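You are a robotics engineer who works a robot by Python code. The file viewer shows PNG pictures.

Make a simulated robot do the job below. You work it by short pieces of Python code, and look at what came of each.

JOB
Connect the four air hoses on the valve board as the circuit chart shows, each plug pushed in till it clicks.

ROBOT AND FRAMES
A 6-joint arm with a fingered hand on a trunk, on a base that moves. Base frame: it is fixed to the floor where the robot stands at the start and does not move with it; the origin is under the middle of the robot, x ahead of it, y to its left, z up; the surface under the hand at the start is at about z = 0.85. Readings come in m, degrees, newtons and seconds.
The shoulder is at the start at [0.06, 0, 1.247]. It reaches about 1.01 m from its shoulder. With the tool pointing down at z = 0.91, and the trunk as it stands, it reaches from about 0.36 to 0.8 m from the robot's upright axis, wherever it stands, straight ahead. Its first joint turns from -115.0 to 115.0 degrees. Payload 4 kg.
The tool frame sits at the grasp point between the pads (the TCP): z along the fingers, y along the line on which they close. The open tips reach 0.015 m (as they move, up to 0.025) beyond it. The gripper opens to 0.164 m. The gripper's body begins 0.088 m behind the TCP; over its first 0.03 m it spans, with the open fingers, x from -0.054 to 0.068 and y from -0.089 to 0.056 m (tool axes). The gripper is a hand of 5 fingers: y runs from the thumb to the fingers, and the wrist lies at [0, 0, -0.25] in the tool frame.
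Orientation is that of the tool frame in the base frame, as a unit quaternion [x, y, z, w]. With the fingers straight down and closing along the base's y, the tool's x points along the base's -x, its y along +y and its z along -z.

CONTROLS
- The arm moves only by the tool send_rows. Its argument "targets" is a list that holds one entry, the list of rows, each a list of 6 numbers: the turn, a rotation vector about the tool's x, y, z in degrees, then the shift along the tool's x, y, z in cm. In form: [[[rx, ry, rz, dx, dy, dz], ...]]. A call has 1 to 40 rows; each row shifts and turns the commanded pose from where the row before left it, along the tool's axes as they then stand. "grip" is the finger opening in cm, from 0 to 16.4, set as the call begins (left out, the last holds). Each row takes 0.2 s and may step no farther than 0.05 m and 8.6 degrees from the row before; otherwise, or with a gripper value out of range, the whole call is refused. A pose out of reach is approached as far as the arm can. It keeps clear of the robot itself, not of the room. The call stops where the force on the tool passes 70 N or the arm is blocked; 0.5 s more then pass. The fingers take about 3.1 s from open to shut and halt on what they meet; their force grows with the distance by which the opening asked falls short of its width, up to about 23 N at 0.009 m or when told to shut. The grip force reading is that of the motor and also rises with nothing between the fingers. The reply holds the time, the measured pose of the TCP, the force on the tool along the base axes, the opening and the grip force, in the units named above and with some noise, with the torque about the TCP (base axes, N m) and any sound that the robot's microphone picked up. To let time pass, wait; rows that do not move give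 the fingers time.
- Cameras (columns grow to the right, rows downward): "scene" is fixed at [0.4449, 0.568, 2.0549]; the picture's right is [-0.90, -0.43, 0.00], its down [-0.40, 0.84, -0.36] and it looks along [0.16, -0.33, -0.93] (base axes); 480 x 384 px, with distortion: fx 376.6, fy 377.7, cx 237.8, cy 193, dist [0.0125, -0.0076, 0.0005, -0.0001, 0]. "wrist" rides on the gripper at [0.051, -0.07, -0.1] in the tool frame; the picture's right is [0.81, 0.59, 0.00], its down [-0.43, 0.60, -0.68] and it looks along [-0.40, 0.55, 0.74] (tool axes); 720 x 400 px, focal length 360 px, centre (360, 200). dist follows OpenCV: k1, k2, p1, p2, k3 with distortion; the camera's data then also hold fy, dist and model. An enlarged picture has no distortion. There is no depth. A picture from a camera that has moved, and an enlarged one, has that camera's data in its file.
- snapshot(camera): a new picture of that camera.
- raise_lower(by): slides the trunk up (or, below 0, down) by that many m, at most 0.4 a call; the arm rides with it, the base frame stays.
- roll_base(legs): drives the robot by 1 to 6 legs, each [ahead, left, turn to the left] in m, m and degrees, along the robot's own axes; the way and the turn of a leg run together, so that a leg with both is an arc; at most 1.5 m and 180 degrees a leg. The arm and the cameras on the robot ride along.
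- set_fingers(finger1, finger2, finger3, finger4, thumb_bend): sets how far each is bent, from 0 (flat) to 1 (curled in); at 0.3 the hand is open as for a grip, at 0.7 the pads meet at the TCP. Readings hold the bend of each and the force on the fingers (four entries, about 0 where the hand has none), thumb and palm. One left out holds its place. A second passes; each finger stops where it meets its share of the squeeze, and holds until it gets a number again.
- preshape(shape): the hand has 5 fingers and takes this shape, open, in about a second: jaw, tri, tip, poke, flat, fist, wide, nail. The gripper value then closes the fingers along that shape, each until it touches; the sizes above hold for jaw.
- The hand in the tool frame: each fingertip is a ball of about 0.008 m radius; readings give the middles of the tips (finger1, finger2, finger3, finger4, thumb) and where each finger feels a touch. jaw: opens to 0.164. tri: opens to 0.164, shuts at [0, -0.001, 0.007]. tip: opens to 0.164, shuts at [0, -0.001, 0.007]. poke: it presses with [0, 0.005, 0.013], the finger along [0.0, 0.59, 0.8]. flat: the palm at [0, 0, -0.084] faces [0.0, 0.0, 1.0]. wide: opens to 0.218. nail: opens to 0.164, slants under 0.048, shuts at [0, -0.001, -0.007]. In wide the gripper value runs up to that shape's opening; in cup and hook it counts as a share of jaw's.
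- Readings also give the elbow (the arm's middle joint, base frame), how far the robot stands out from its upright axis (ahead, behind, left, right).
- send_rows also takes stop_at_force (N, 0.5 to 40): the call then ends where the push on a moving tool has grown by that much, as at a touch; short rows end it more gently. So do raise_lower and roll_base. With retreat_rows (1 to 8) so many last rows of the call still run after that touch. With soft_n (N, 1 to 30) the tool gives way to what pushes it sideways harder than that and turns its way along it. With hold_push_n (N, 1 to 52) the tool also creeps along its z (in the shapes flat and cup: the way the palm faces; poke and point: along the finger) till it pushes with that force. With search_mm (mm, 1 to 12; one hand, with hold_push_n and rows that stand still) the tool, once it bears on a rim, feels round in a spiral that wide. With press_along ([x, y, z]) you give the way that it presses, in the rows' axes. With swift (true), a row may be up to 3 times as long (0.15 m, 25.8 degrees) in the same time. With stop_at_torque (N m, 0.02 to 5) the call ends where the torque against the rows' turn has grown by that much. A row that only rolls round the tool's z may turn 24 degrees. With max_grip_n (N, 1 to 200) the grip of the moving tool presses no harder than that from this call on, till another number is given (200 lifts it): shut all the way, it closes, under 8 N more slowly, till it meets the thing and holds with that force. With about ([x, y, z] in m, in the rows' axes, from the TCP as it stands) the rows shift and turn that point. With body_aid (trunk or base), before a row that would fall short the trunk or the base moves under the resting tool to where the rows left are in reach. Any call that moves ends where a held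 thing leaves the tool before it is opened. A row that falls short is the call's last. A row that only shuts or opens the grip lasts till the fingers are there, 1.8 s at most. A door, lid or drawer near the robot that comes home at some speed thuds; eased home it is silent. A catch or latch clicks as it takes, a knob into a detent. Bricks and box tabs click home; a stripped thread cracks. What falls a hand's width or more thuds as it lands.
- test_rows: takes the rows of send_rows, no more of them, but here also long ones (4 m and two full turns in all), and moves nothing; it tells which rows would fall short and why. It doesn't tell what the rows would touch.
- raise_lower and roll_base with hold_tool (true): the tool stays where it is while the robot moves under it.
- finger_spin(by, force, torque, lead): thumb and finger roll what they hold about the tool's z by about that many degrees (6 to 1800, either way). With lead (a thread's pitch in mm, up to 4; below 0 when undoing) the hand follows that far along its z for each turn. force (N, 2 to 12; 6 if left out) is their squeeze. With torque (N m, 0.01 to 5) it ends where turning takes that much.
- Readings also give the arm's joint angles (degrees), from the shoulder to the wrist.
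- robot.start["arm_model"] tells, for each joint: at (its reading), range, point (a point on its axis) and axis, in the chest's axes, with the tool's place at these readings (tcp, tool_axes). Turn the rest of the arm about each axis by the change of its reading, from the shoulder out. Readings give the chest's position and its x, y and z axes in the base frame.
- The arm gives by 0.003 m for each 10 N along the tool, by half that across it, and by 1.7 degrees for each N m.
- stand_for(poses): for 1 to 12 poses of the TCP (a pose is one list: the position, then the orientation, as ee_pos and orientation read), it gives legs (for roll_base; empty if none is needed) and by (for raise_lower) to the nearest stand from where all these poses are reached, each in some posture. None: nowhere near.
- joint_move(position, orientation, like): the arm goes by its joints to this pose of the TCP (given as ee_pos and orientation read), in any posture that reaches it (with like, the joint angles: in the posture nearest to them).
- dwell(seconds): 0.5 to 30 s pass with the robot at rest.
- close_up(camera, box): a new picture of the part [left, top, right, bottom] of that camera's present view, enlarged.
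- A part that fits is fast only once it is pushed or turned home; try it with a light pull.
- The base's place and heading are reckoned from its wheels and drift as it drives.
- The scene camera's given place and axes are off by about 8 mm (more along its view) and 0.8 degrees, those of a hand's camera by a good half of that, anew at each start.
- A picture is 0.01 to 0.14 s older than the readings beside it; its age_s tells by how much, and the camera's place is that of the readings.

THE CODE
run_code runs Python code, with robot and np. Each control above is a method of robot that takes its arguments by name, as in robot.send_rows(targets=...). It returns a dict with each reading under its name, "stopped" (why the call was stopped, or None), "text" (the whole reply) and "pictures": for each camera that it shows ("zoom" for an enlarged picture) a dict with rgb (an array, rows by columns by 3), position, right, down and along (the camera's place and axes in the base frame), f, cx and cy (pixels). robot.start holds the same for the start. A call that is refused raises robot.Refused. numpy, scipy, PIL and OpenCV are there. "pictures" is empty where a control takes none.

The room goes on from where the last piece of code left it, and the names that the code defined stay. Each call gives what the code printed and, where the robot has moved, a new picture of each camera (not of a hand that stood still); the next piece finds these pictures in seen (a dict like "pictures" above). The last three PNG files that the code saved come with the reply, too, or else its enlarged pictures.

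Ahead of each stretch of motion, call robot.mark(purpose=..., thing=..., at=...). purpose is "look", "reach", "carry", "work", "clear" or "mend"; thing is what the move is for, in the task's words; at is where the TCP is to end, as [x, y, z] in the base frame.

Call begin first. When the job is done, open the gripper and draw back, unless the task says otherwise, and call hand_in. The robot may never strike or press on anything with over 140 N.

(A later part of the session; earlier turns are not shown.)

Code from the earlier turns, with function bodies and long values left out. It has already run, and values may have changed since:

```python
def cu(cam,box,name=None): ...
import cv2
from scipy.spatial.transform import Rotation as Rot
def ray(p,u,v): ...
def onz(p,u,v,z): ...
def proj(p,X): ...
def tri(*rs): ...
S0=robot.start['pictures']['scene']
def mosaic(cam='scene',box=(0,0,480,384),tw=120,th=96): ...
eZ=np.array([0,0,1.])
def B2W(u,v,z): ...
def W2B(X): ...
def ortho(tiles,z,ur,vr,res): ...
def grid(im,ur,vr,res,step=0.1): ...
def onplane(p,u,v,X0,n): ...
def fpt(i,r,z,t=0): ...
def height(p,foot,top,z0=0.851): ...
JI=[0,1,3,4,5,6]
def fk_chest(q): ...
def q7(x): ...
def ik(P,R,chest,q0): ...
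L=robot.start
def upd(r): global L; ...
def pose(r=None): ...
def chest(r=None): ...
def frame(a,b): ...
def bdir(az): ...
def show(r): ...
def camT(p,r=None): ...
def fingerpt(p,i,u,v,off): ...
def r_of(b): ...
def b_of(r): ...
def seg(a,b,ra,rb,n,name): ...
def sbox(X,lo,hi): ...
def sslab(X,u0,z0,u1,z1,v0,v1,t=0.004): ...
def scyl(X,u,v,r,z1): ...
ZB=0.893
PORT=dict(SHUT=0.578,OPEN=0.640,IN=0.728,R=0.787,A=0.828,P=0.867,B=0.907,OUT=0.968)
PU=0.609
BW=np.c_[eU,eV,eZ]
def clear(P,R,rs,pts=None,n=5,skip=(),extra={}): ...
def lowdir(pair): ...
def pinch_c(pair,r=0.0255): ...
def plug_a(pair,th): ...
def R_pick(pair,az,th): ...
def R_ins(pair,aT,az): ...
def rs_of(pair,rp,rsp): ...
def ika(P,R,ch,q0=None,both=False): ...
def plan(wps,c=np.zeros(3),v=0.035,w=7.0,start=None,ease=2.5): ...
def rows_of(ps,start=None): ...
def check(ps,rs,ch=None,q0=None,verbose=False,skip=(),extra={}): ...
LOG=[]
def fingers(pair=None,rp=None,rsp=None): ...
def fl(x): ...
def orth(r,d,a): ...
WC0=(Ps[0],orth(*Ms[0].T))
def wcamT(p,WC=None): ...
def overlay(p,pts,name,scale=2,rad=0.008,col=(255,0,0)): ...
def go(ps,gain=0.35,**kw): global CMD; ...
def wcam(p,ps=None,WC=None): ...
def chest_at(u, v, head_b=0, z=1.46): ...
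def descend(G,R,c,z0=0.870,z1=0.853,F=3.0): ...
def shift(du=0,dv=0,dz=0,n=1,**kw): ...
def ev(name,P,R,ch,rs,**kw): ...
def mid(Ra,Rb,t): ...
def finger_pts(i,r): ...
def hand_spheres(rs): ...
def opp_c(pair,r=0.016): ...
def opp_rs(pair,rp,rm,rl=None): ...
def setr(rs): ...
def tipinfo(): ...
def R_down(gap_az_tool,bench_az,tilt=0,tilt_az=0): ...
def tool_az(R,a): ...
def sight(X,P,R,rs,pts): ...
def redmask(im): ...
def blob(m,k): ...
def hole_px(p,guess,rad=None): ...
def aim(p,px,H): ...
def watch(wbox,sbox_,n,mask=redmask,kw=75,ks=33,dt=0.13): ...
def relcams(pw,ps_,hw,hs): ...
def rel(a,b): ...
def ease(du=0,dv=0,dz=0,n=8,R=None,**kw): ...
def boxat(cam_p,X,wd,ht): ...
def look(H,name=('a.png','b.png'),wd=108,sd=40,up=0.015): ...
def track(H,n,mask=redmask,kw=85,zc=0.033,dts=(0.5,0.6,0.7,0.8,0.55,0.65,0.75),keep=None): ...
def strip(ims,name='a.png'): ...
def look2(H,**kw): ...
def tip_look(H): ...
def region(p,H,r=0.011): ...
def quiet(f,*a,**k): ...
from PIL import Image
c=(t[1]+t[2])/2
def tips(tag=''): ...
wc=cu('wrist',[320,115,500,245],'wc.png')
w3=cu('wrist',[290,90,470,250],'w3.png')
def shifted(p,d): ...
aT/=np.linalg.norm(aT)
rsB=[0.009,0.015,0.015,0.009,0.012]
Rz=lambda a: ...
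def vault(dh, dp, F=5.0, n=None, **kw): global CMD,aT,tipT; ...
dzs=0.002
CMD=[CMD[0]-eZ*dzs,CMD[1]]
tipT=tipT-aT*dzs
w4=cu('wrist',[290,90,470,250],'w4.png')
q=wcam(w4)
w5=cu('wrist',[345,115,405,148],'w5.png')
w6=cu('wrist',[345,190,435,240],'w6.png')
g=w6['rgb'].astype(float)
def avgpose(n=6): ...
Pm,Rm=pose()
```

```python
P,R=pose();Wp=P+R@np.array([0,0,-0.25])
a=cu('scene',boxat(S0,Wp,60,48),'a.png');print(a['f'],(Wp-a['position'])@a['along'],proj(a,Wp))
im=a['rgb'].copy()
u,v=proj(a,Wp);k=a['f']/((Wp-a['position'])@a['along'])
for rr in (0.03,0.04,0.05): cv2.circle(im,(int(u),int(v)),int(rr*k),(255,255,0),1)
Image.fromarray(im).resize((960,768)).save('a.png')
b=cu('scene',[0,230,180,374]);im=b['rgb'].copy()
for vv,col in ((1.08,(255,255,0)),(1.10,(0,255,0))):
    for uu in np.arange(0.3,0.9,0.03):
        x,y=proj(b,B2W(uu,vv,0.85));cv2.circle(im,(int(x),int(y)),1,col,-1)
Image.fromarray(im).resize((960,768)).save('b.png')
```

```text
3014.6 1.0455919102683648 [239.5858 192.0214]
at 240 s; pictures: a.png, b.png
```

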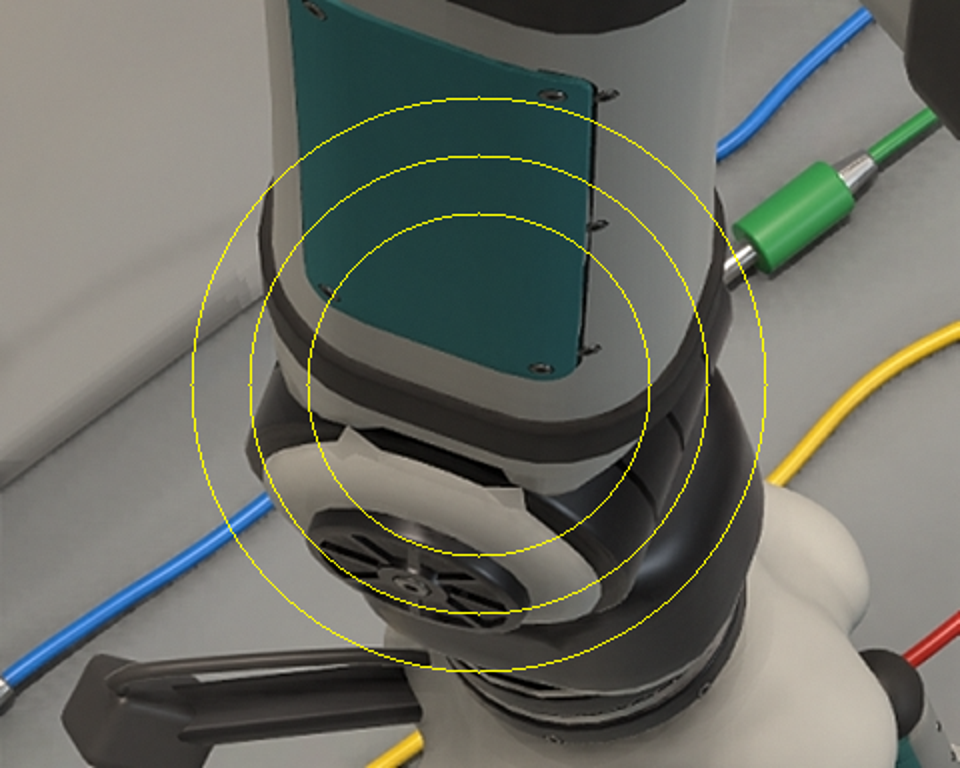

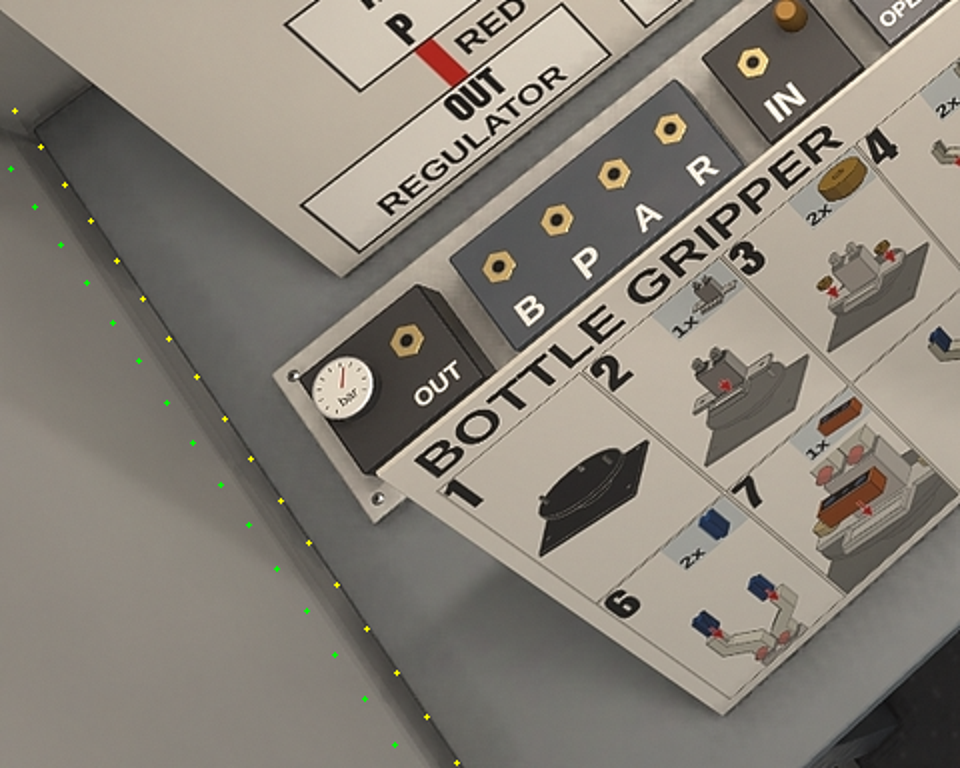

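```python
tipT=np.array([-0.0016,0.0056,0.0408]);aT=np.array([-0.003,-0.207,0.978]);aT/=np.linalg.norm(aT)
yT=np.array([0,1.,0])
def R_plug(az,a=None,tilt=0,tilt_az=0):
    a=aT if a is None else a
    R=frame(-eZ,bdir(az))@frame(a,yT).T
    return Rot.from_rotvec(np.cross(eZ,bdir(tilt_az))*np.radians(tilt)).as_matrix()@R
CMD=[0.5*(CMD[0]+pose()[0]),CMD[1]]
for az in (-95,-100,-105,-110):
    R=R_plug(az);ev(str(az),B2W(0.612,0.968,ZB-0.018)-R@tipT,R,chest(),rsB)
Rc=R_plug(-105)
ps=plan([(B2W(0.678,0.412,0.875),CMD[1]),(B2W(0.64,0.44,1.02),Rc),(B2W(0.625,0.45,1.07),Rc)],tipT,v=0.03,w=5)
ps2=plan([(B2W(0.625,0.45,1.16),Rc)],tipT,v=0.012,start=ps[-1],ease=1.5)
check(ps+ps2,rsB)
print(np.round([np.linalg.norm(r[3:]) for r in rows_of(ps+ps2)],1))
```

```text
-95 OUT OF REACH
    -100 OUT OF REACH
    -105 OUT OF REACH
    -110 OUT OF REACH
19 rows; qmin [ 13.  24.  98. -31.  12. 118.] qmax [ 22.  71. 122. -17.  41. 135.] maxstep [1. 4. 3. 3. 3. 4.] end [ 13.  24. 122. -17.  41. 127.] 
    [(32, 'table', 'f5tip', 0), (44, 'air', 'cam', 0), (61, 'module', 'f4prox', 0), (90, 'blocks', 'f5prox', 0), (102, 'bsign', 'f4prox', 9)]
[0.9 2.  2.8 2.8 2.8 2.8 2.8 2.8 2.  0.9 0.6 1.1 1.1 1.1 1.1 1.1 1.1 1.1 0.6]
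at 240 s; pictures: none, as the robot has not moved
```

```python
cp,cR=chest()
for dz in (-0.04,-0.07,-0.10,-0.15,-0.2):
    R=R_plug(-105);ev(str(dz),B2W(0.607,0.975,ZB-0.018)-R@tipT,R,(cp+eZ*dz,cR),rsB)
    for az in (90,110):
        Rp=R_pick('23',az-180,45);ev('   pick %d'%az,B2W(0.585,0.76,ZB+0.009)-Rp@c,Rp,(cp+eZ*dz,cR),[0.027]*5)
for vv in (0.5,0.55,0.6,0.65):
    ch=(cp+B2W(0,vv-0.42,0),cR)
    R=R_plug(-105);ev('v%.2f'%vv,B2W(0.607,0.975,ZB-0.018)-R@tipT,R,ch,rsB)
    for az in (80,90,110):
        Rp=R_pick('23',az-180,45);ev('   pick %d'%az,B2W(0.585,0.76,ZB+0.009)-Rp@c,Rp,ch,[0.027]*5)
```

```text
    -0.04 OUT OF REACH
       pick 90 [[-30, 82, 65, -27, 73, -21], [-30, 82, 65, 153, -73, 159]] [(28, 'cone', 'f4tip'), (29, 'bsign', 'fore'), (32, 'rib2', 'palm')]
       pick 110 [[-34, 78, 76, -40, 63, -24], [-34, 78, 76, 140, -63, 156]] [(-19, 'bsign', 'wrist'), (-12, 'rib2', 'wrist'), (28, 'cone', 'f5tip')]
    -0.07 [[-33, 92, 27, -5, 72, 162], [-33, 92, 27, 175, -72, -18]] [(-6, 'lwall', 'wrist'), (49, 'air', 'f1prox'), (73, 'bsign', 'fore')]
       pick 90 [[-30, 78, 69, -27, 74, -21], [-30, 78, 69, 153, -74, 159]] [(28, 'cone', 'f4tip'), (29, 'bsign', 'fore'), (32, 'rib2', 'fore')]
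       pick 110 [[-34, 73, 80, -40, 64, -24], [-34, 73, 80, 140, -64, 156]] [(-19, 'bsign', 'wrist'), (-12, 'rib2', 'wrist'), (28, 'cone', 'f5tip')]
    -0.1 [[-33, 86, 35, -5, 71, 162], [-33, 86, 35, 175, -71, -18]] [(-6, 'lwall', 'wrist'), (49, 'air', 'f1prox'), (75, 'bsign', 'fore')]
       pick 90 [[-30, 73, 72, -27, 74, -21], [-30, 73, 72, 153, -74, 159]] [(28, 'cone', 'f4tip'), (29, 'bsign', 'fore'), (31, 'rib2', 'fore')]
       pick 110 [[-34, 69, 83, -39, 65, -25], [-34, 69, 83, 141, -65, 155]] [(-20, 'bsign', 'fore'), (-12, 'rib2', 'wrist'), (28, 'cone', 'f5tip')]
    -0.15 [[-33, 78, 42, -5, 71, 162], [-33, 78, 42, 175, -71, -18]] [(-6, 'lwall', 'wrist'), (49, 'air', 'f1prox'), (75, 'bsign', 'fore')]
       pick 90 [[-30, 66, 77, -27, 76, -22], [-30, 66, 77, 153, -76, 158]] [(28, 'bsign', 'fore'), (28, 'cone', 'f4tip'), (30, 'rib2', 'fore')]
       pick 110 [[-34, 62, 88, -39, 66, -27], [-34, 62, 88, 141, -66, 153]] [(-21, 'bsign', 'fore'), (-13, 'rib2', 'fore'), (28, 'cone', 'f5tip')]
    -0.2 [[-33, 72, 46, -4, 73, 162], [-33, 72, 46, 176, -73, -18]] [(-6, 'lwall', 'wrist'), (49, 'air', 'f1prox'), (71, 'bsign', 'fore')]
       pick 90 [[-30, 60, 81, -26, 78, -23], [-30, 60, 81, 154, -78, 157]] [(25, 'bsign', 'fore'), (28, 'cone', 'f4tip'), (28, 'rib2', 'fore')]
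       pick 110 [[-34, 55, 91, -38, 69, -29], [-34, 55, 91, 142, -69, 151]] [(-22, 'bsign', 'fore'), (-15, 'rib2', 'fore'), (28, 'cone', 'f5tip')]
    v0.50 [[-29, 87, 50, -6, 54, 160], [-29, 87, 50, 174, -54, -20]] [(-6, 'lwall', 'wrist'), (49, 'air', 'f1prox'), (92, 'rib2', 'f3prox')]
       pick 80 [[-22, 84, 70, -27, 67, -16], [-22, 84, 70, 153, -67, 164]] [(25, 'cone', 'f4tip'), (44, 'rib2', 'palm'), (46, 'bsign', 'cam')]
       pick 90 [[-25, 82, 75, -33, 63, -17], [-25, 82, 75, 147, -63, 163]] [(28, 'cone', 'f4tip'), (32, 'rib2', 'palm'), (33, 'bsign', 'fore')]
       pick 110 [[-29, 79, 85, -48, 55, -17], [-29, 79, 85, 132, -55, 163]] [(-19, 'bsign', 'wrist'), (-12, 'rib2', 'wrist'), (28, 'cone', 'f5tip')]
    v0.55 [[-26, 81, 64, -8, 46, 159], [-26, 81, 64, 172, -46, -21]] [(-6, 'lwall', 'wrist'), (49, 'air', 'f1prox'), (92, 'rib2', 'f3prox')]
       pick 80 [[-19, 81, 79, -31, 62, -15], [-19, 81, 79, 149, -62, 165]] [(25, 'cone', 'f4tip'), (44, 'rib2', 'palm'), (46, 'bsign', 'cam')]
       pick 90 [[-21, 79, 83, -38, 58, -15], [-21, 79, 83, 142, -58, 165]] [(28, 'cone', 'f4tip'), (32, 'rib2', 'palm'), (35, 'bsign', 'fore')]
       pick 110 [[-25, 77, 92, -55, 51, -12], [-25, 77, 92, 125, -51, 168]] [(-19, 'bsign', 'wrist'), (-12, 'rib2', 'wrist'), (28, 'cone', 'f5tip')]
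    v0.60 [[-23, 76, 74, -10, 40, 158], [-23, 76, 74, 170, -40, -22]] [(-6, 'lwall', 'wrist'), (49, 'air', 'f1prox'), (92, 'rib2', 'f3prox')]
       pick 80 [[-14, 79, 85, -36, 57, -13], [-14, 79, 85, 144, -57, 167]] [(25, 'cone', 'f4tip'), (44, 'rib2', 'palm'), (46, 'bsign', 'cam')]
       pick 90 [[-16, 78, 90, -43, 54, -12], [-16, 78, 90, 137, -54, 168]] [(28, 'cone', 'f4tip'), (32, 'rib2', 'palm'), (36, 'bsign', 'wrist')]
       pick 110 [[-20, 75, 99, -63, 47, -7], [-20, 75, 99, 117, -47, 173]] [(-19, 'bsign', 'wrist'), (-12, 'rib2', 'wrist'), (28, 'cone', 'f5tip')]
    v0.65 [[-19, 73, 83, -12, 35, 157], [-19, 73, 83, 168, -35, -23]] [(-6, 'lwall', 'wrist'), (49, 'air', 'f1prox'), (92, 'rib2', 'f3prox')]
       pick 80 [[-9, 77, 91, -41, 53, -11], [-9, 77, 91, 139, -53, 169]] [(25, 'cone', 'f4tip'), (44, 'rib2', 'palm'), (46, 'bsign', 'cam')]
       pick 90 [[-11, 76, 95, -50, 50, -9], [-11, 76, 95, 130, -50, 171]] [(28, 'cone', 'f4tip'), (32, 'rib2', 'palm'), (36, 'bsign', 'wrist')]
       pick 110 [[-15, 75, 104, -72, 45, -2], [-15, 75, 104, 108, -45, 178]] [(-19, 'bsign', 'wrist'), (-12, 'rib2', 'wrist'), (28, 'cone', 'f5tip')]
at 240 s; pictures: none, as the robot has not moved
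```

```python
cT=tipT-aT*0.036
Tstuck=CMD[0]+CMD[1]@tipT
r=vault(4,4,F=4.0);tips();print(aT,tipT)
w5=cu('wrist',[345,115,405,148]);g=w5['rgb'].astype(float);Image.fromarray(np.clip((g/255)**0.55*330,0,255).astype(np.uint8)).save('w5.png')
w6=cu('wrist',[345,190,435,240]);g=w6['rgb'].astype(float);Image.fromarray(np.clip((g/255)**0.6*300,0,255).astype(np.uint8)).save('w6.png')
print(proj(wcam(w5),CMD[0]+CMD[1]@tipT),proj(wcam(w6),CMD[0]+CMD[1]@(tipT-aT*0.0532)))
```

```text
t 241.2 stopped None B [0.6815 0.421  0.8879] F [-0.5, -0.1, 0.0] T [-0.01, -0.02, 0.01] q [24.1, 70.6, 0.0, 97.5, -12.0, 11.3, 100.4]
  bend [0.66, 0.64, 0.64, 0.66, 0.66] ff [0.0, 0.1, 0.0, 0.1, 0.1, 0.1] gap 0.0185 gf 0.0 {}
  meas-cmd mm [ 0.2 -0.3 -3.5] deg [-0.25  0.18  0.3 ]
  r [16.6 19.4 18.4 16.6 17.8] az [ 105.   34.  -37. -106. -179.] z [6.2 8.1 7.7 5.5 7.4]
    pair [0.6923 0.4044 0.8806] [0.6704 0.406  0.8807] sep 21.9
[-0.003  -0.0689  0.9976] [-0.0016  0.0106  0.0415]
[315.3993 335.8992] [285.3072 322.8612]
at 241 s; pictures: scene, wrist, w5.png, w6.png
```

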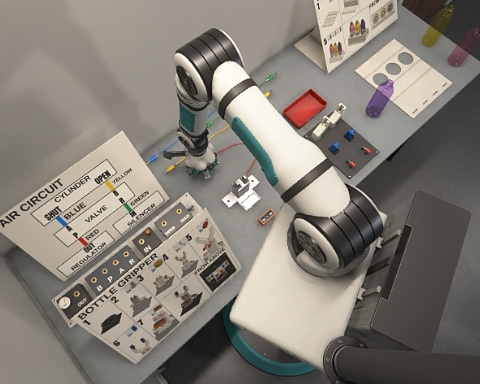

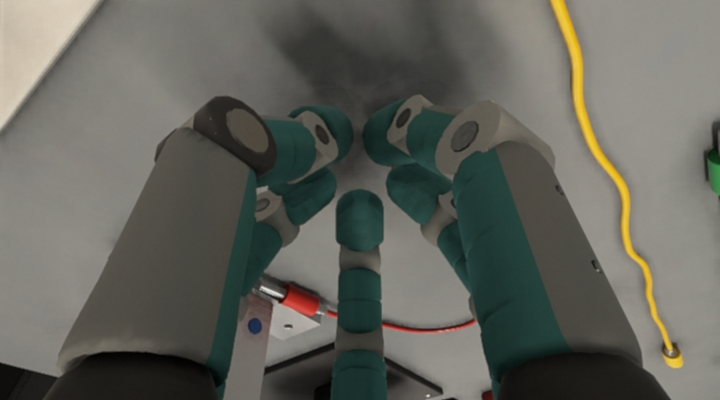

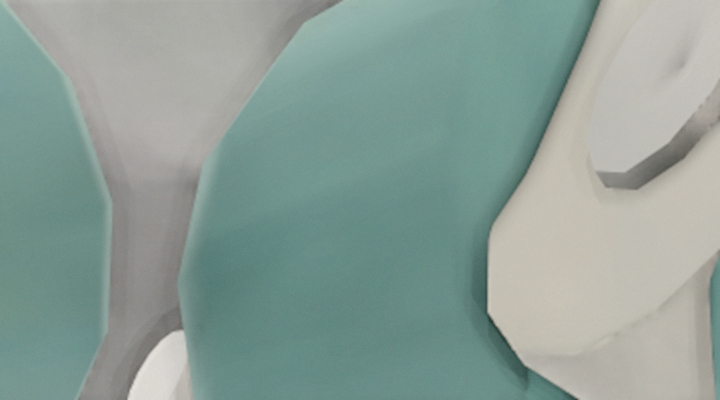

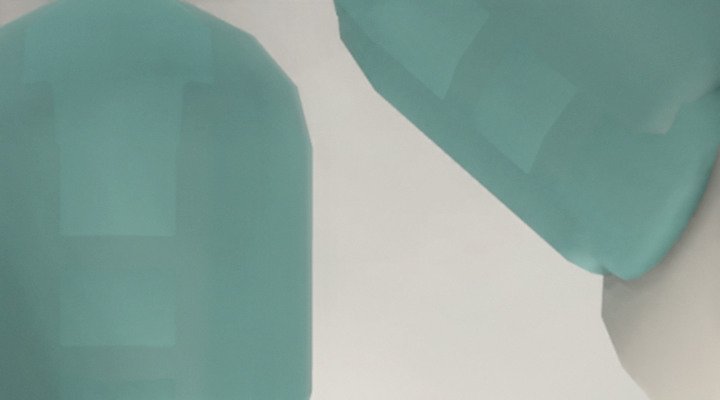

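```python
print(L['text'][:400])
CMD=list(pose())
s4=cu('scene',boxat(S0,B2W(0.66,0.34,0.86),80,64));Image.fromarray(s4['rgb']).resize((960,768)).save('s4.png')
w4=cu('wrist',[270,100,510,260]);g=w4['rgb'].astype(float);Image.fromarray(np.clip((g/255)**0.7*290,0,255).astype(np.uint8)).save('w4.png')
```

```text
t: 241.2
ee_pos: [0.791, 0.1265, 0.8879]
orientation: [0.979, -0.202, 0.002, 0.021]
ft_force: [-0.5, -0.1, 0.0]
ft_torque: [-0.01, -0.02, 0.01]
finger_gap: 0.0185
grasp_force: 0.0
shape: jaw
bend: [0.66, 0.64, 0.64, 0.66, 0.66]
finger forces: [0.0, 0.1, 0.0, 0.1, 0.1, 0.1]
fingertips: [[0.016, -0.0044, 0.0062], [0.0109, 0.0161, 0.0081], [-0.011, 0.0148, 0.0077], [-0.016, -0.0046, 0.0055], [-0.0004
at 241 s; pictures: s4.png, w4.png
```

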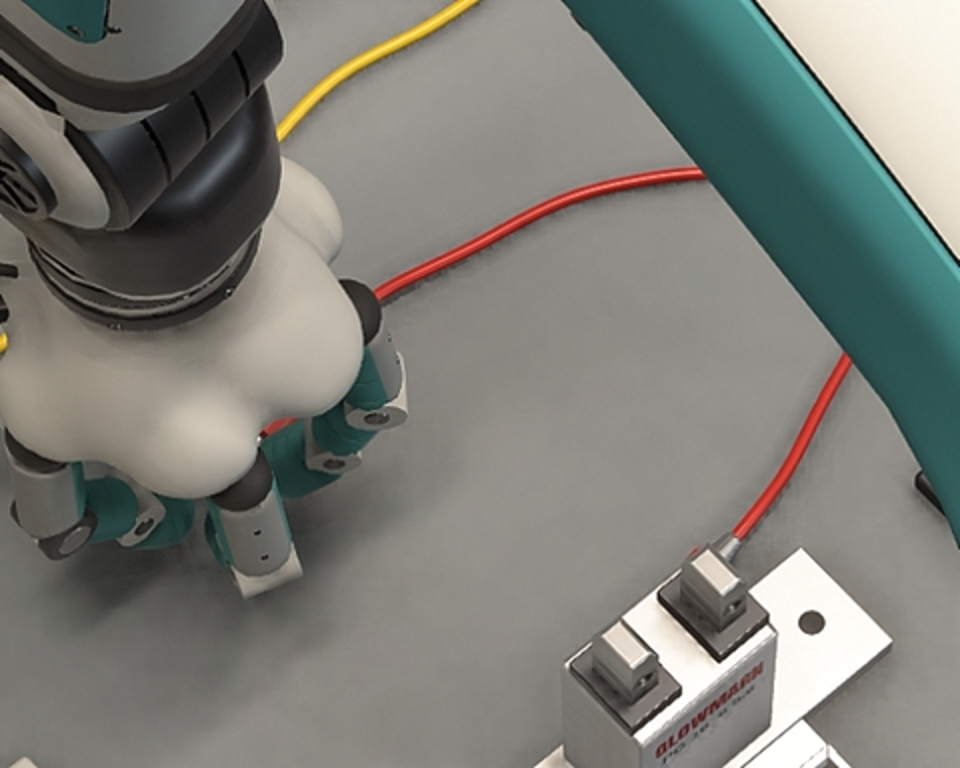

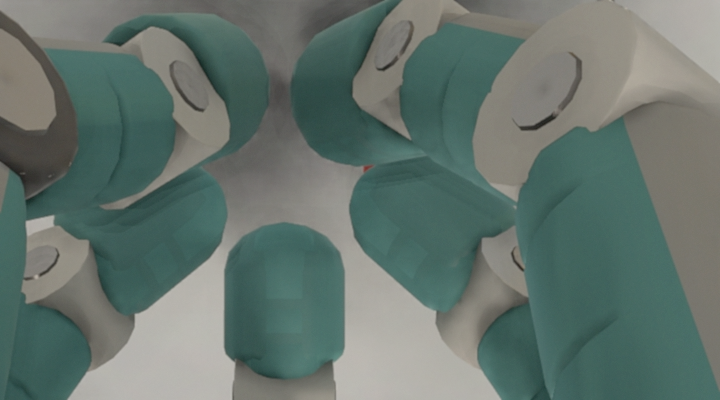

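```python
def inhand(pz,tip_px,ferr_px,ps_,ztab=0.8504,Lp=0.0532):
    q=wcam(pz,ps_);Tp=onz(q,*tip_px,ztab)
    o,d=ray(q,*ferr_px);b=d@(o-Tp);s=-b-np.sqrt(b*b-((o-Tp)@(o-Tp)-Lp**2));Fe=o+d*s
    tT=ps_[1].T@(Tp-ps_[0]);fT=ps_[1].T@(Fe-ps_[0]);a=(tT-fT)/Lp
    n=np.array([0,a[2],-a[1]])
    print('tip',np.round(tT*1000,1),'ferr',np.round(fT*1000,1),'phi',np.round(np.degrees(np.arctan2(-a[1],a[2])),1),'offset out from (7,3)',np.round((tT-[0,0.007,0.003])@n*1000,1),'s',np.round((tT-[0,0.007,0.003])@a*1000,1))
    return tT,a
for r in LOG[-5:]: print(r['t'],r['ee_pos'],r['ft_force'])
inhand(w3,(261,55),(388,351),pose(LOG[-4]),0.851)
inhand(w3,(301,86),(378,356),pose(LOG[-3]))
inhand(w3,(323,114),(371,357),pose(LOG[-2]))
for r in LOG[-4:-1]: print(r['fingertips'],r['finger forces'])
```

```text
230.6 [0.787, 0.1185, 0.8961] [-0.9, -0.2, 0.6]
233.1 [0.7882, 0.1188, 0.8877] [0.7, 0.0, 0.3]
236.7 [0.7903, 0.1234, 0.8886] [-0.8, -1.7, 3.3]
240.1 [0.7902, 0.1247, 0.8899] [-0.3, -0.4, 4.0]
241.2 [0.791, 0.1265, 0.8879] [-0.5, -0.1, 0.0]
code109:4: RuntimeWarning: invalid value encountered in sqrt
  o,d=ray(q,*ferr_px);b=d@(o-Tp);s=-b-np.sqrt(b*b-((o-Tp)@(o-Tp)-Lp**2));Fe=o+d*s
tip [ -0.7 -13.7  34.2] ferr [nan nan nan] phi nan offset out from (7,3) nan s nan
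tip [-0.5 -2.8 38.9] ferr [ -0.9  18.  -10.1] phi 23.0 offset out from (7,3) 5.0 s 36.8
tip [-1.2  5.  40.3] ferr [ -1.   16.  -11.7] phi 11.9 offset out from (7,3) 5.8 s 36.9
[[0.0068, -0.0036, -0.0012], [0.0118, 0.0077, 0.0032], [-0.0119, 0.0075, 0.0036], [-0.0064, -0.0029, -0.0003], [-0.0001, -0.0118, 0.0009]] [0.0, 11.0, 11.2, 0.0, 0.0, 0.0]
[[0.0072, -0.0014, -0.0015], [0.0115, 0.0079, 0.0019], [-0.012, 0.008, 0.0032], [-0.0061, -0.0025, -0.0008], [-0.0001, -0.0118, 0.0009]] [0.0, 13.0, 13.4, 0.0, 0.0, 0.1]
[[0.0053, -0.0023, -0.0013], [0.0123, 0.0082, 0.0028], [-0.0122, 0.0082, 0.0029], [-0.0061, -0.0025, -0.0008], [-0.0001, -0.0118, 0.0009]] [0.1, 13.3, 13.4, 0.0, 0.0, 0.1]
at 241 s; pictures: none, as the robot has not moved
```

```python
for px in [(270,432),(292,420),(380,294),(480,243),(570,195),(700,174),(845,360),(738,535)]:
    print(px,W2B(onz(s4,px[0]/2,px[1]/2,0.858 if px[0]<300 else 0.853)))
for r_ in (0.008,0.012,0.015,0.027): print(r_,[np.round(x*1000) for x in finger_pts(4,r_)])
def grasp_model(phi):
    a=np.array([0,-np.sin(np.radians(phi)),np.cos(np.radians(phi))]);n=np.array([0,a[2],-a[1]])
    return np.array([0,0.007,0.003])+n*0.0045+a*0.037,a
def plugenv(names):
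    return {'plug'+n:(lambda X,n=n:np.minimum(scyl(X,PU,PORT[n],0.007,ZB+0.027),scyl(X,PU,PORT[n],0.0045,ZB+0.040))) for n in names}
def evport(nm,lean,phi,depth,placed,ch):
    tp,a=grasp_model(phi);R=R_plug(lean+180,a);P=B2W(PU,PORT[nm],ZB-depth)-R@tp
    s=ika(P,R,ch,both=True)
    if s is None: return None
    cl=clear(P,R,rsB,s[1],n=2,skip=('table','blocks'),extra=plugenv(placed))
    return np.round(s[0][0][JI]).astype(int).tolist(),cl
cp,cR=chest()
for vv,dz in [(0.42,-0.12),(0.55,0),(0.62,0)]:
    ch=(cp+B2W(0,vv-0.42,dz),cR);print('base',vv,dz)
    for lean in (60,75,90,105): print('  P',lean,evport('P',lean,25,0.018,[],ch))
    for lean in (-50,-70,-90,-110): print('  OUT',lean,evport('OUT',lean,25,0.018,['P'],ch))
```

```text
(270, 432) [0.69   0.3931 0.858 ]
(292, 420) [0.6887 0.3858 0.858 ]
(380, 294) [0.705  0.3382 0.853 ]
(480, 243) [0.698  0.3048 0.853 ]
(570, 195) [0.6923 0.274  0.853 ]
(700, 174) [0.6715 0.2401 0.853 ]
(845, 360) [0.5968 0.2499 0.853 ]
(738, 535) [0.5759 0.3116 0.853 ]
0.008 [array([  0., -48., -87.]), array([  0., -46., -37.]), array([  0., -22., -10.]), array([ 0., -8.,  7.])]
0.012 [array([  0., -48., -87.]), array([  0., -49., -38.]), array([  0., -26., -10.]), array([  0., -12.,   7.])]
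0.015 [array([  0., -48., -87.]), array([  0., -51., -38.]), array([  0., -29., -10.]), array([  0., -15.,   7.])]
0.027 [array([  0., -48., -87.]), array([  0., -58., -39.]), array([  0., -42., -10.]), array([  0., -27.,   7.])]
base 0.42 -0.12
  P 60 ([-27, 78, 50, -5, 76, 171], [(6, 'air', 'cam'), (56, 'gauge', 'f5prox')])
  P 75 ([-29, 76, 54, -10, 73, 161], [(29, 'air', 'cam'), (44, 'gauge', 'f5prox')])
  P 90 ([-31, 74, 60, -16, 68, 152], [(39, 'gauge', 'f5prox'), (47, 'lwall', 'wrist')])
  P 105 ([-33, 70, 67, -22, 61, 144], [(34, 'bsign', 'wrist'), (39, 'rib2', 'f4prox')])
  OUT -50 ([-20, 69, 69, 36, 46, -114], [(4, 'gauge', 'f3tip'), (26, 'plugP', 'f1prox')])
  OUT -70 ([-21, 64, 80, 45, 33, -105], [(7, 'gauge', 'f3tip'), (22, 'plugP', 'f5prox')])
  OUT -90 ([-23, 61, 89, 55, 21, -95], [(8, 'plugP', 'f5prox'), (10, 'gauge', 'f2tip')])
  OUT -110 ([-27, 58, 94, 64, 10, -83], [(-4, 'rib2', 'cam'), (7, 'gauge', 'f2tip')])
base 0.55 0
  P 60 ([-18, 81, 66, -10, 56, 168], [(6, 'air', 'cam'), (56, 'gauge', 'f5prox')])
  P 75 ([-21, 80, 70, -16, 53, 161], [(29, 'air', 'cam'), (44, 'gauge', 'f5prox')])
  P 90 ([-24, 78, 75, -24, 48, 155], [(39, 'gauge', 'f5prox'), (47, 'lwall', 'wrist')])
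  P 105 ([-25, 76, 81, -32, 42, 150], [(34, 'bsign', 'wrist'), (39, 'rib2', 'f4prox')])
  OUT -50 ([-10, 77, 77, 43, 37, -135], [(4, 'gauge', 'f3tip'), (26, 'plugP', 'f1prox')])
  OUT -70 ([-10, 74, 87, 62, 28, -136], [(7, 'gauge', 'f3tip'), (22, 'plugP', 'f5prox')])
  OUT -90 ([-12, 71, 94, 92, 20, -145], [(8, 'plugP', 'f5prox'), (10, 'gauge', 'f2tip')])
  OUT -110 ([-16, 70, 100, 131, 17, -162], [(-4, 'rib2', 'cam'), (7, 'gauge', 'f2tip')])
base 0.62 0
  P 60 ([-13, 77, 78, -14, 49, 166], [(6, 'air', 'cam'), (56, 'gauge', 'f5prox')])
  P 75 ([-16, 76, 82, -21, 45, 161], [(29, 'air', 'cam'), (44, 'gauge', 'f5prox')])
  P 90 ([-18, 74, 86, -30, 40, 157], [(39, 'gauge', 'f5prox'), (47, 'lwall', 'wrist')])
  P 105 ([-20, 72, 92, -41, 35, 155], [(34, 'bsign', 'wrist'), (39, 'rib2', 'f4prox')])
  OUT -50 ([-4, 74, 85, 45, 36, -144], [(4, 'gauge', 'f3tip'), (26, 'plugP', 'f1prox')])
  OUT -70 ([-3, 72, 94, 66, 27, -147], [(7, 'gauge', 'f3tip'), (22, 'plugP', 'f5prox')])
  OUT -90 ([-5, 70, 101, 97, 22, -158], [(8, 'plugP', 'f5prox'), (10, 'gauge', 'f2tip')])
  OUT -110 ([-8, 69, 106, 133, 21, -172], [(-4, 'rib2', 'cam'), (7, 'gauge', 'f2tip')])
at 241 s; pictures: none, as the robot has not moved
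```

```python
c=np.array([0.0003,0.0211,0.0071]);rs27=[0.027]*5
Rg=R_pick('23',107,45);G=np.array([0.692,0.374,0.857])
ps=plan([(B2W(0.685,0.392,0.893),mid(CMD[1],Rg,0.35)),(B2W(G[0],G[1],0.884),Rg)],c,v=0.02,w=6.5)
check(ps,rs27)
robot.mark(purpose='mend',thing='red hose plug: pick it up again',at=fl(ps[-1][0]))
r=go(ps,grip=3.8);tips()
wc=cu('wrist',[300,90,516,270],'wc.png')
sc=cu('scene',boxat(S0,B2W(*G),40,32),'sc.png')
```

```text
10 rows; qmin [ 24.  70.  63. -12.  11.  23.] qmax [ 46.  88.  98.  37.  66. 100.] maxstep [ 3.  4.  7. 17.  8. 21.] end [46. 88. 63. 36. 66. 23.] 
    [(24, 'table', 'f4tip', 0), (51, 'module', 'f4prox', 0), (53, 'air', 'cam', 0), (85, 'blocks', 'f5prox', 0), (86, 'wall', 'wrist', 9)]
t 244.6 stopped None B [0.6879 0.3832 0.9051] F [0.3, 0.3, 0.9] T [0.01, 0.01, 0.01] q [46.0, 87.7, 0.0, 64.6, 36.4, 65.8, 22.4]
  bend [0.61, 0.61, 0.61, 0.61, 0.61] ff [0.1, 0.0, 0.0, 0.1, 0.0, 0.0] gap 0.0382 gf 0.1 {}
  meas-cmd mm [-0.9 -0.1  1.2] deg [ 0.2  -0.21 -0.33]
  r [27.1 26.9 26.1 26.8 26.7] az [ 109.   37.  -36. -107. -178.] z [6.3 5.5 5.6 6.2 6.7]
    pair [0.7067 0.377  0.886 ] [0.6765 0.3684 0.8861] sep 31.4
at 245 s; pictures: scene, wrist, wc.png, sc.png
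```

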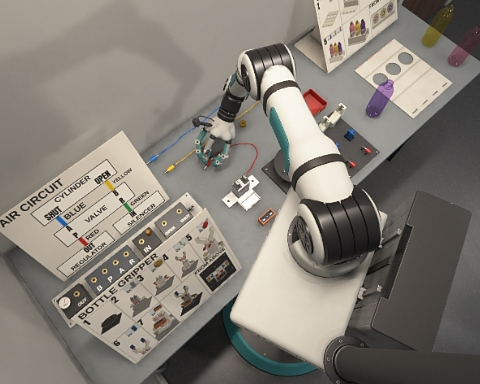

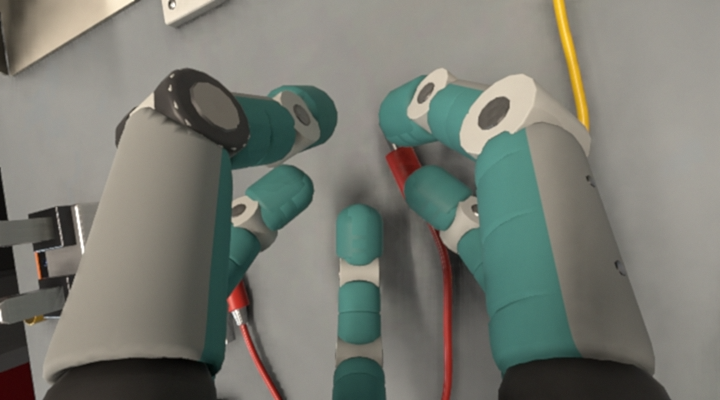

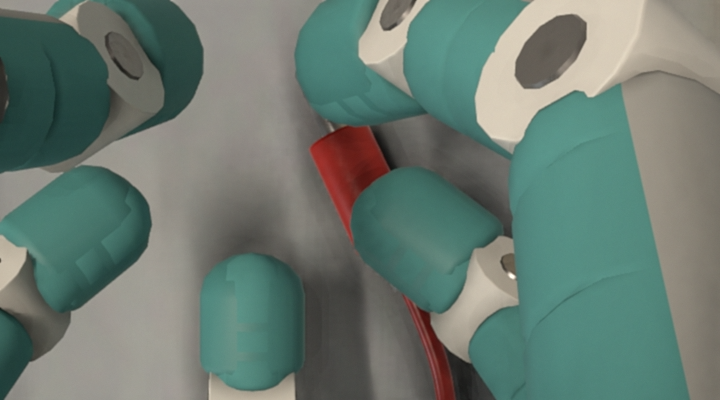

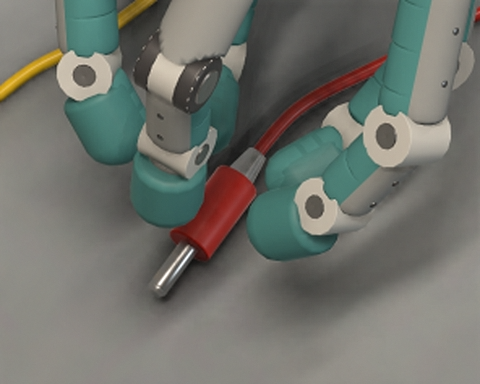

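```python
def draw_plug(p,Tp,a,im=None,col=(0,255,255)):
    im=p['rgb'].copy() if im is None else im
    e1=np.cross(a,p['position']-Tp);e1/=np.linalg.norm(e1);e2=np.cross(a,e1)
    for s,rr in [(0,0.003),(0.018,0.0069),(0.0435,0.0069),(0.0532,0.0028)]:
        pts=[proj(p,Tp-a*s+rr*(np.cos(t_)*e1+np.sin(t_)*e2)) for t_ in np.linspace(0,2*np.pi,25)]
        cv2.polylines(im,[np.round(np.array(pts)*16).astype(np.int32)],True,col,1,cv2.LINE_AA,4)
    return im
def plug_from(p,tip,ferr,z=0.857,off=(0,0)):
    A=onz(p,*tip,z)+B2W(*off,0);B=onz(p,*ferr,z)+B2W(*off,0);a=(A-B)/np.linalg.norm(A-B);M=(A+B)/2
    ab=a@BW;az=np.degrees(np.arctan2(ab[1],ab[0]));print('len',round(np.linalg.norm(A-B)*1000,1),'az',round(az,1),'tip',W2B(M+a*0.0266))
    return M+a*0.0266,a,az
Tp,a_,az=plug_from(sc,(157,294),(259,151),off=(-0.0027,0.0042))
Image.fromarray(draw_plug(wcam(wc),Tp,a_)).save('a.png')
```

```text
len 54.5 az 106.6 tip [0.6825 0.4167 0.857 ]
at 245 s; pictures: a.png
```

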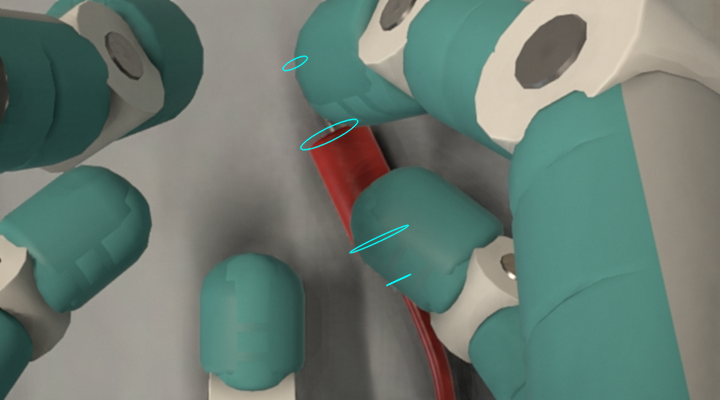

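```python
def plug_edge(q,p1,p2,side=1,z=0.857):
    # p1: front corner of the body, p2: further point on the same edge; side=+1 if the body lies to the right in the picture
    o,d1=ray(q,*p1);_,d2=ray(q,*p2);n=np.cross(d1,d2);n/=np.linalg.norm(n)
    if side*(n@q['right'])<0: n=-n
    out=[]
    for d in (d1,d2):
        o2=o+n*0.0069;out.append(o2+d*(z-o2[2])/d[2])
    a=(out[0]-out[1])/np.linalg.norm(out[0]-out[1]);ab=a@BW;az=np.degrees(np.arctan2(ab[1],ab[0]))
    Tp=out[0]+a*0.0185;print('edge: az',round(az,1),'tip',W2B(Tp));return Tp,a,az
Tp2,a2,az2=plug_edge(wcam(wc),(311,149),(353,241))
az=0.5*(az+az2);Gw=Tp2-a2*0.039;G=W2B(Gw);print(G,az)
def pick(G,az,zt=0.850,pre=0.018,grip=2.0):
    global Rg
    Rg=R_pick('23',az,45)
    r=descend(G,Rg,c,z0=zt+pre,z1=zt+0.003,F=3.0);tips()
    tc=L.get('touch') or [None]*5;t=np.array(L['fingertips']);P,R=pose()
    ok=all(abs((P+R@t[i])[2]-zt-0.0095)<0.0025 for i in (1,2));print('on the surface:',ok)
    return ok
def shut(grip=2.0):
    shift(dz=-0.001,gain=0)
    r=go([(CMD[0]-eZ*0.0008,CMD[1]),(CMD[0]-eZ*0.0012,CMD[1]),(CMD[0]-eZ*0.0012,CMD[1])],gain=0,grip=grip);tips();return r
robot.mark(purpose='reach',thing='red hose plug',at=fl(B2W(G[0],G[1],0.859)-R_pick('23',az,45)@c))
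if pick(G,az): shut()
w3=cu('wrist',[290,90,470,250],'w3.png')
sc=cu('scene',boxat(S0,B2W(*G),40,32),'sc.png')
```

```text
edge: az 105.8 tip [0.685  0.4164 0.857 ]
[0.6956 0.3789 0.857 ] 106.17578326199376
t 247.3 stopped stopped in row 10: the force on the tool changed by as much as was asked; the commanded pose now lies on the row's line, as far along as the tool got B [0.6924 0.3896 0.878 ] F [0.1, -0.1, 2.1] T [-0.01, 0.0, 0.03] q [45.4, 92.3, 0.0, 59.2, 36.9, 66.0, 23.4]
  bend [0.61, 0.61, 0.61, 0.61, 0.61] ff [0.0, 0.7, 0.8, 0.0, 0.0, 0.0] gap 0.0384 gf 0.1 {'touch': [None, [0.0142, 0.0292, 0.0112], [-0.0151, 0.0293, 0.0113], None, None]}
  meas-cmd mm [-0.1  1.2 -0. ] deg [ 0.14 -0.05  0.08]
  r [27.1 26.2 26.4 26.8 26.7] az [ 109.   37.  -37. -107. -178.] z [6.3 6.4 5.8 6.2 6.7]
    pair [0.7103 0.3841 0.8586] [0.6803 0.3748 0.8589] sep 31.4
    touch 1 [-0.7 -2.7 -9.2] tool [-1.4  8.2  4.8]
    touch 2 [ 1.2 -1.6 -9.7] tool [0.7 8.2 5.5]
on the surface: True
t 247.8 stopped None B [0.6923 0.3892 0.8777] F [-0.5, 0.0, 1.9] T [-0.02, -0.02, 0.04] q [45.4, 92.4, 0.0, 59.1, 36.9, 66.1, 23.4]
  bend [0.61, 0.61, 0.61, 0.61, 0.61] ff [0.0, 1.4, 1.5, 0.1, 0.0, 0.1] gap 0.0385 gf 0.0 {'touch': [None, [0.0148, 0.028, 0.0114], [-0.0156, 0.0285, 0.0108], None, None]}
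  meas-cmd mm [-0.3  0.9  0.7] deg [ 0.14 -0.05  0.08]
t 250.3 stopped None B [0.6931 0.3897 0.877 ] F [0.5, -0.2, -0.1] T [0.0, 0.01, -0.03] q [45.4, 92.8, 0.0, 58.6, 36.9, 66.2, 23.4]
  bend [0.71, 0.68, 0.68, 0.71, 0.65] ff [0.0, 5.8, 5.6, 0.0, 0.0, 0.0] gap 0.0209 gf 0.0 {'touch': [None, [0.0077, 0.0085, 0.0049], [-0.0078, 0.009, 0.005], None, None]}
  meas-cmd mm [0.5 1.4 1.2] deg [ 0.24 -0.01  0.08]
  r [ 9.4 16.7 16.7  9.4 12.8] az [ 112.   54.  -53. -104.  180.] z [1.7 3.9 3.6 2.4 3.8]
    pair [0.7072 0.3895 0.8672] [0.6815 0.3817 0.8673] sep 26.8
    touch 1 [-5.9  0.   0.3] tool [-5.7 -1.4  1. ]
    touch 2 [ 4.9  3.2 -0.3] tool [ 5.6 -1.   1.4]
at 250 s; pictures: scene, wrist, w3.png, sc.png
```

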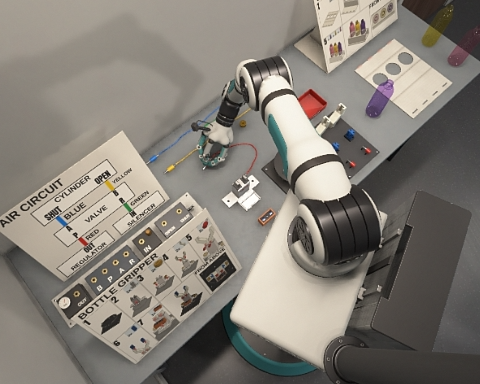

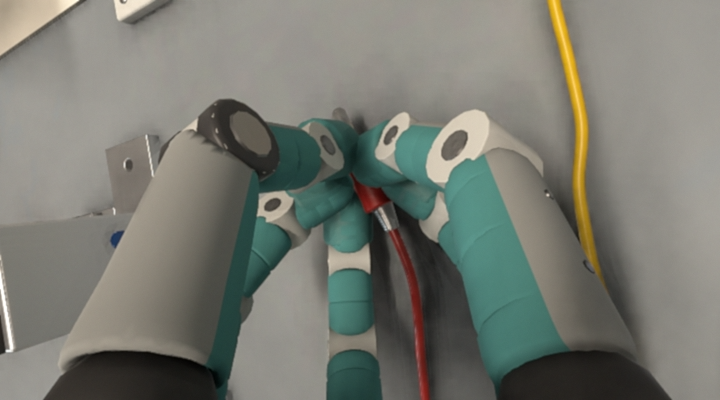

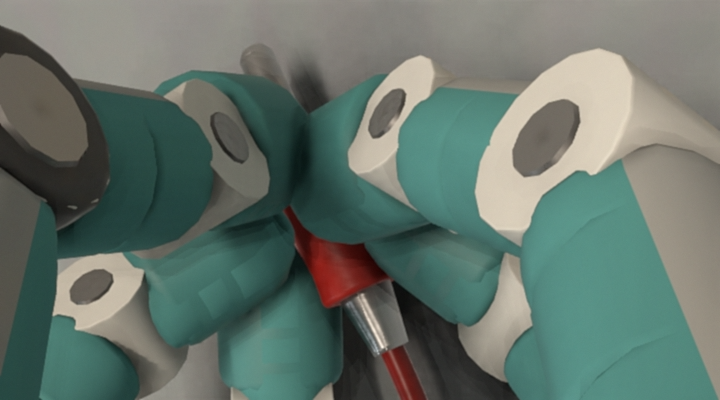

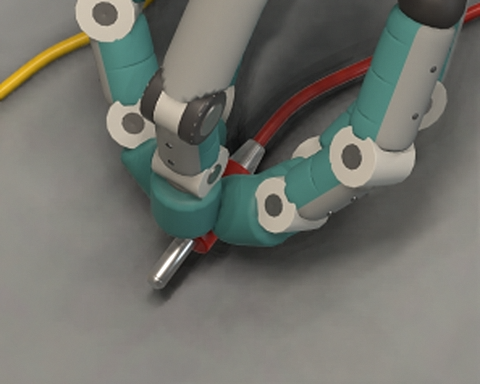

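```python
def inhand_tri(pw,ps_,tw,ts,fw,fs,off=(-0.0005,0.004),pose_=None):
    pp=pose_ or CMD;q=wcam(pw,pp);s_=shifted(ps_,off);pt=[]
    for a,b in [(tw,ts),(fw,fs)]:
        X,e=tri(ray(q,*a),ray(s_,*b));pt.append(pp[1].T@(X-pp[0]));print('  ',W2B(X),e,'tool',np.round(pt[-1]*1000,1))
    a=pt[0]-pt[1];l=np.linalg.norm(a);a/=l;n=np.array([0,a[2],-a[1]])
    print('  len',round(l*1000,1),'a',a,'phi',np.round(np.degrees(np.arctan2(-a[1],a[2])),1),'offset',np.round((pt[0]-[0,0.007,0.003])@n*1000,1),'s',np.round((pt[0]-[0,0.007,0.003])@a*1000,1))
    return pt[0],a
CMD=[0.5*(CMD[0]+pose()[0]),CMD[1]]
tipT,aT=inhand_tri(w3,sc,(255,49),(157,286),(393,347),(257,145))
cT=tipT+aT*((np.array([0,0.009,0.005])-tipT)@aT)
def standup(T,back=12,yaw=0,z=0.857):
    aw=CMD[1]@aT;ax=np.cross(aw,-eZ);ax/=np.linalg.norm(ax);full=np.degrees(np.arccos(-aw[2]))
    T0=W2B(CMD[0]+CMD[1]@tipT);R1=Rz(yaw)@Rot.from_rotvec(ax*np.radians(full-back)).as_matrix()@CMD[1]
    return plan([(B2W((T0[0]+T[0])/2,(T0[1]+T[1])/2,max(T0[2],z)+0.008),mid(CMD[1],R1,0.5)),(B2W(T[0],T[1],z),R1)],tipT,v=0.02,w=6.5)
ps=standup((0.678,0.405),12,-15,0.856);check(ps,rsB)
```

```text
[0.683  0.4221 0.8641] [0.0001, 0.0001] tool [ -0.3 -15.7  33.1]
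   [0.698  0.3707 0.8648] [0.0005, 0.0005] tool [-0.1 21.7 -5.2]
  len 53.5 a [-0.0034 -0.6974  0.7167] phi 44.2 offset 4.8 s 37.4
14 rows; qmin [ 10.  69.  59. -63.  17.  23.] qmax [ 45.  93.  97.  37.  66. 160.] maxstep [ 4.  5.  7. 22.  8. 26.] end [ 10.  76.  92. -63.  36. 160.] 
    [(6, 'table', 'f2tip', 0), (12, 'air', 'cam', 13), (57, 'module', 'f4prox', 12), (74, 'blocks', 'f5prox', 13), (87, 'wall', 'wrist', 0)]
at 250 s; pictures: none, as the robot has not moved
```

```python
ps=standup((0.676,0.397),12,-15,0.855);check(ps,rsB)
robot.mark(purpose='work',thing='red hose plug: stand it on its tip and swivel it in the fingers',at=fl(ps[-1][0]-eZ*0.005))
r=go(ps);tips()
if min(L['finger forces'][1:3])>2:
    r=go([(CMD[0]-eZ*0.0015*(i+1),CMD[1]) for i in range(7)],stop_at_force=2.5);tips()
    print('tip at',W2B(CMD[0]+CMD[1]@tipT))
    r=vault(9,8,F=3.0);tips();print(aT,tipT)
w4=cu('wrist',[290,90,470,250],'w4.png')
q=wcam(w4);print(proj(q,CMD[0]+CMD[1]@tipT),proj(q,CMD[0]+CMD[1]@(tipT-aT*0.0532)))
```

```text
14 rows; qmin [ 11.  69.  59. -65.  17.  23.] qmax [ 45.  93.  97.  37.  66. 161.] maxstep [ 3.  5.  7. 22.  8. 26.] end [ 11.  76.  92. -65.  36. 161.] 
    [(6, 'table', 'f2tip', 0), (20, 'air', 'cam', 13), (55, 'module', 'f4prox', 12), (78, 'blocks', 'f5prox', 13), (87, 'wall', 'wrist', 0)]
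t 254.4 stopped None B [0.6766 0.4019 0.8911] F [-0.5, 1.2, -0.5] T [0.05, -0.01, -0.01] q [11.6, 76.2, 0.0, 92.5, -64.9, 35.5, 161.0]
  bend [0.65, 0.65, 0.65, 0.65, 0.65] ff [0.0, 9.3, 9.0, 0.0, 0.0, 0.0] gap 0.0198 gf 0.1 {'touch': [None, [0.0055, 0.0152, 0.0084], [-0.007, 0.0153, 0.0064], None, None]}
  meas-cmd mm [ 0.5  0.5 -0.3] deg [-0.03  0.1  -0.16]
  r [18.5 18.3 19.3 17.1 17.8] az [ 109.   40.  -39. -105. -179.] z [7.1 7.2 6.1 5.8 6.8]
    pair [0.6887 0.3865 0.8925] [0.6648 0.3857 0.8939] sep 23.9
    touch 1 [-6.3 -1.8 -0.4] tool [-6.3  1.2  1.2]
    touch 2 [ 5.1 -0.3 -0.1] tool [5.1 0.3 0.3]
t 256.0 stopped stopped in row 5: the force on the tool changed by as much as was asked; the commanded pose now lies on the row's line, as far along as the tool got B [0.6761 0.4002 0.8865] F [0.3, 0.0, 0.8] T [-0.01, -0.01, -0.01] q [11.6, 77.0, 0.0, 91.8, -65.1, 35.5, 161.1]
  bend [0.65, 0.64, 0.64, 0.65, 0.65] ff [0.0, 11.5, 11.4, 0.0, 0.0, 0.0] gap 0.0198 gf 0.0 {'touch': [None, [0.006, 0.0155, 0.0078], [-0.0067, 0.0161, 0.0082], None, None]}
  meas-cmd mm [-0.2 -1.4  0. ] deg [-0.02  0.07 -0.1 ]
  r [18.5 18.3 19.3 17.1 17.8] az [ 109.   40.  -39. -105. -179.] z [7.1 7.2 6.1 5.8 6.8]
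    pair [0.6882 0.3848 0.8879] [0.6643 0.384  0.8893] sep 23.9
    touch 1 [-5.8 -1.7  0.3] tool [-5.8  1.5  0.6]
    touch 2 [ 5.4 -1.9 -1.2] tool [5.4 1.1 2.1]
tip at [0.6761 0.3967 0.8501]
t 257.3 stopped None B [0.6753 0.4047 0.8878] F [-0.9, -2.3, 5.8] T [-0.19, 0.09, 0.02] q [15.1, 73.7, 0.0, 95.3, -62.4, 26.6, 155.9]
  bend [0.65, 0.64, 0.64, 0.65, 0.65] ff [0.0, 13.3, 12.8, 0.0, 0.1, 0.0] gap 0.0199 gf 0.0 {'touch': [None, [0.0071, 0.0157, 0.0065], [-0.0065, 0.0166, 0.0085], None, None]}
  meas-cmd mm [-0.8 -1.4 -1.3] deg [-0.32 -0.13 -0.11]
  r [18.5 20.7 18.4 17.1 17.8] az [ 109.   37.  -39. -105. -179.] z [7.1 6.9 7.  5.8 6.8]
    pair [0.6879 0.387  0.8882] [0.6639 0.3887 0.887 ] sep 24.1
    touch 1 [-5.2  0.9 -0. ] tool [-5.2 -0.9 -0.4]
    touch 2 [ 5.3 -2.7 -0.4] tool [5.2 2.4 1.5]
[-0.0034 -0.4573  0.8893] [-0.0003 -0.0067  0.0396]
[288.5503  67.4375] [380.2192 340.8401]
at 257 s; pictures: scene, wrist, w4.png
```

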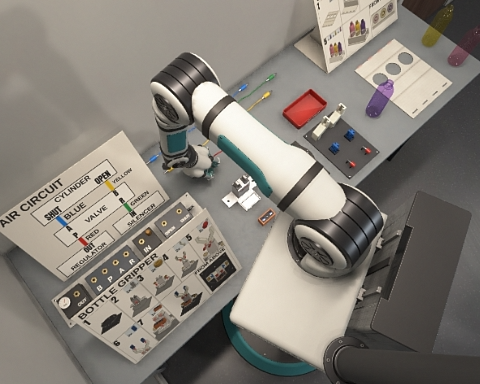

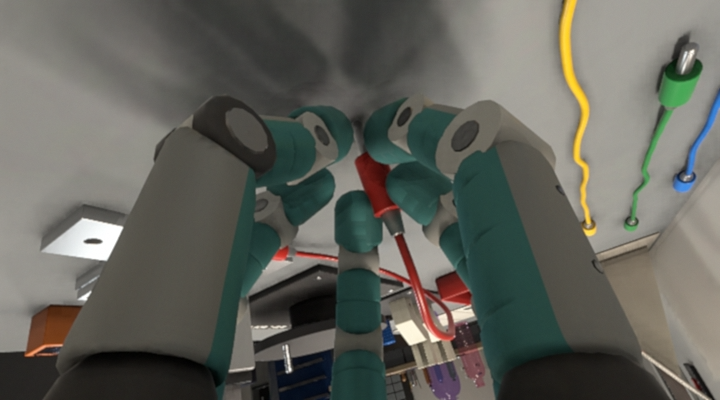

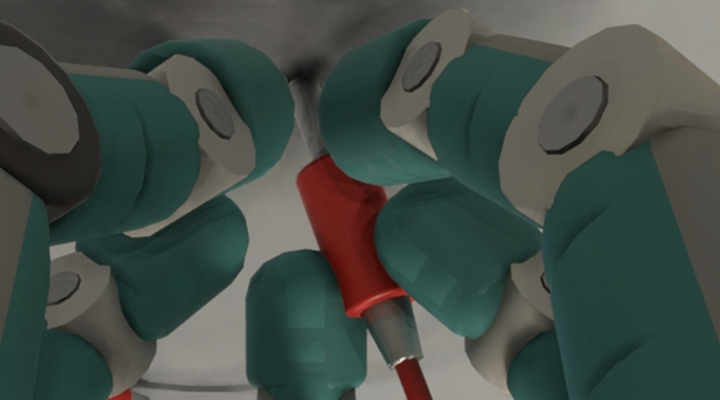

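```python
def bright(p,name,g_=0.6,k=300,sc_=1):
    g=p['rgb'].astype(float);im=Image.fromarray(np.clip((g/255)**g_*k,0,255).astype(np.uint8))
    if sc_!=1: im=im.resize((im.width*sc_,im.height*sc_),Image.LANCZOS)
    im.save(name)
w5=cu('wrist',[310,110,436,180]);bright(w5,'w5.png',0.55,330)
w6=cu('wrist',[335,185,443,245]);bright(w6,'w6.png')
```

```text
at 257 s; pictures: w5.png, w6.png
```

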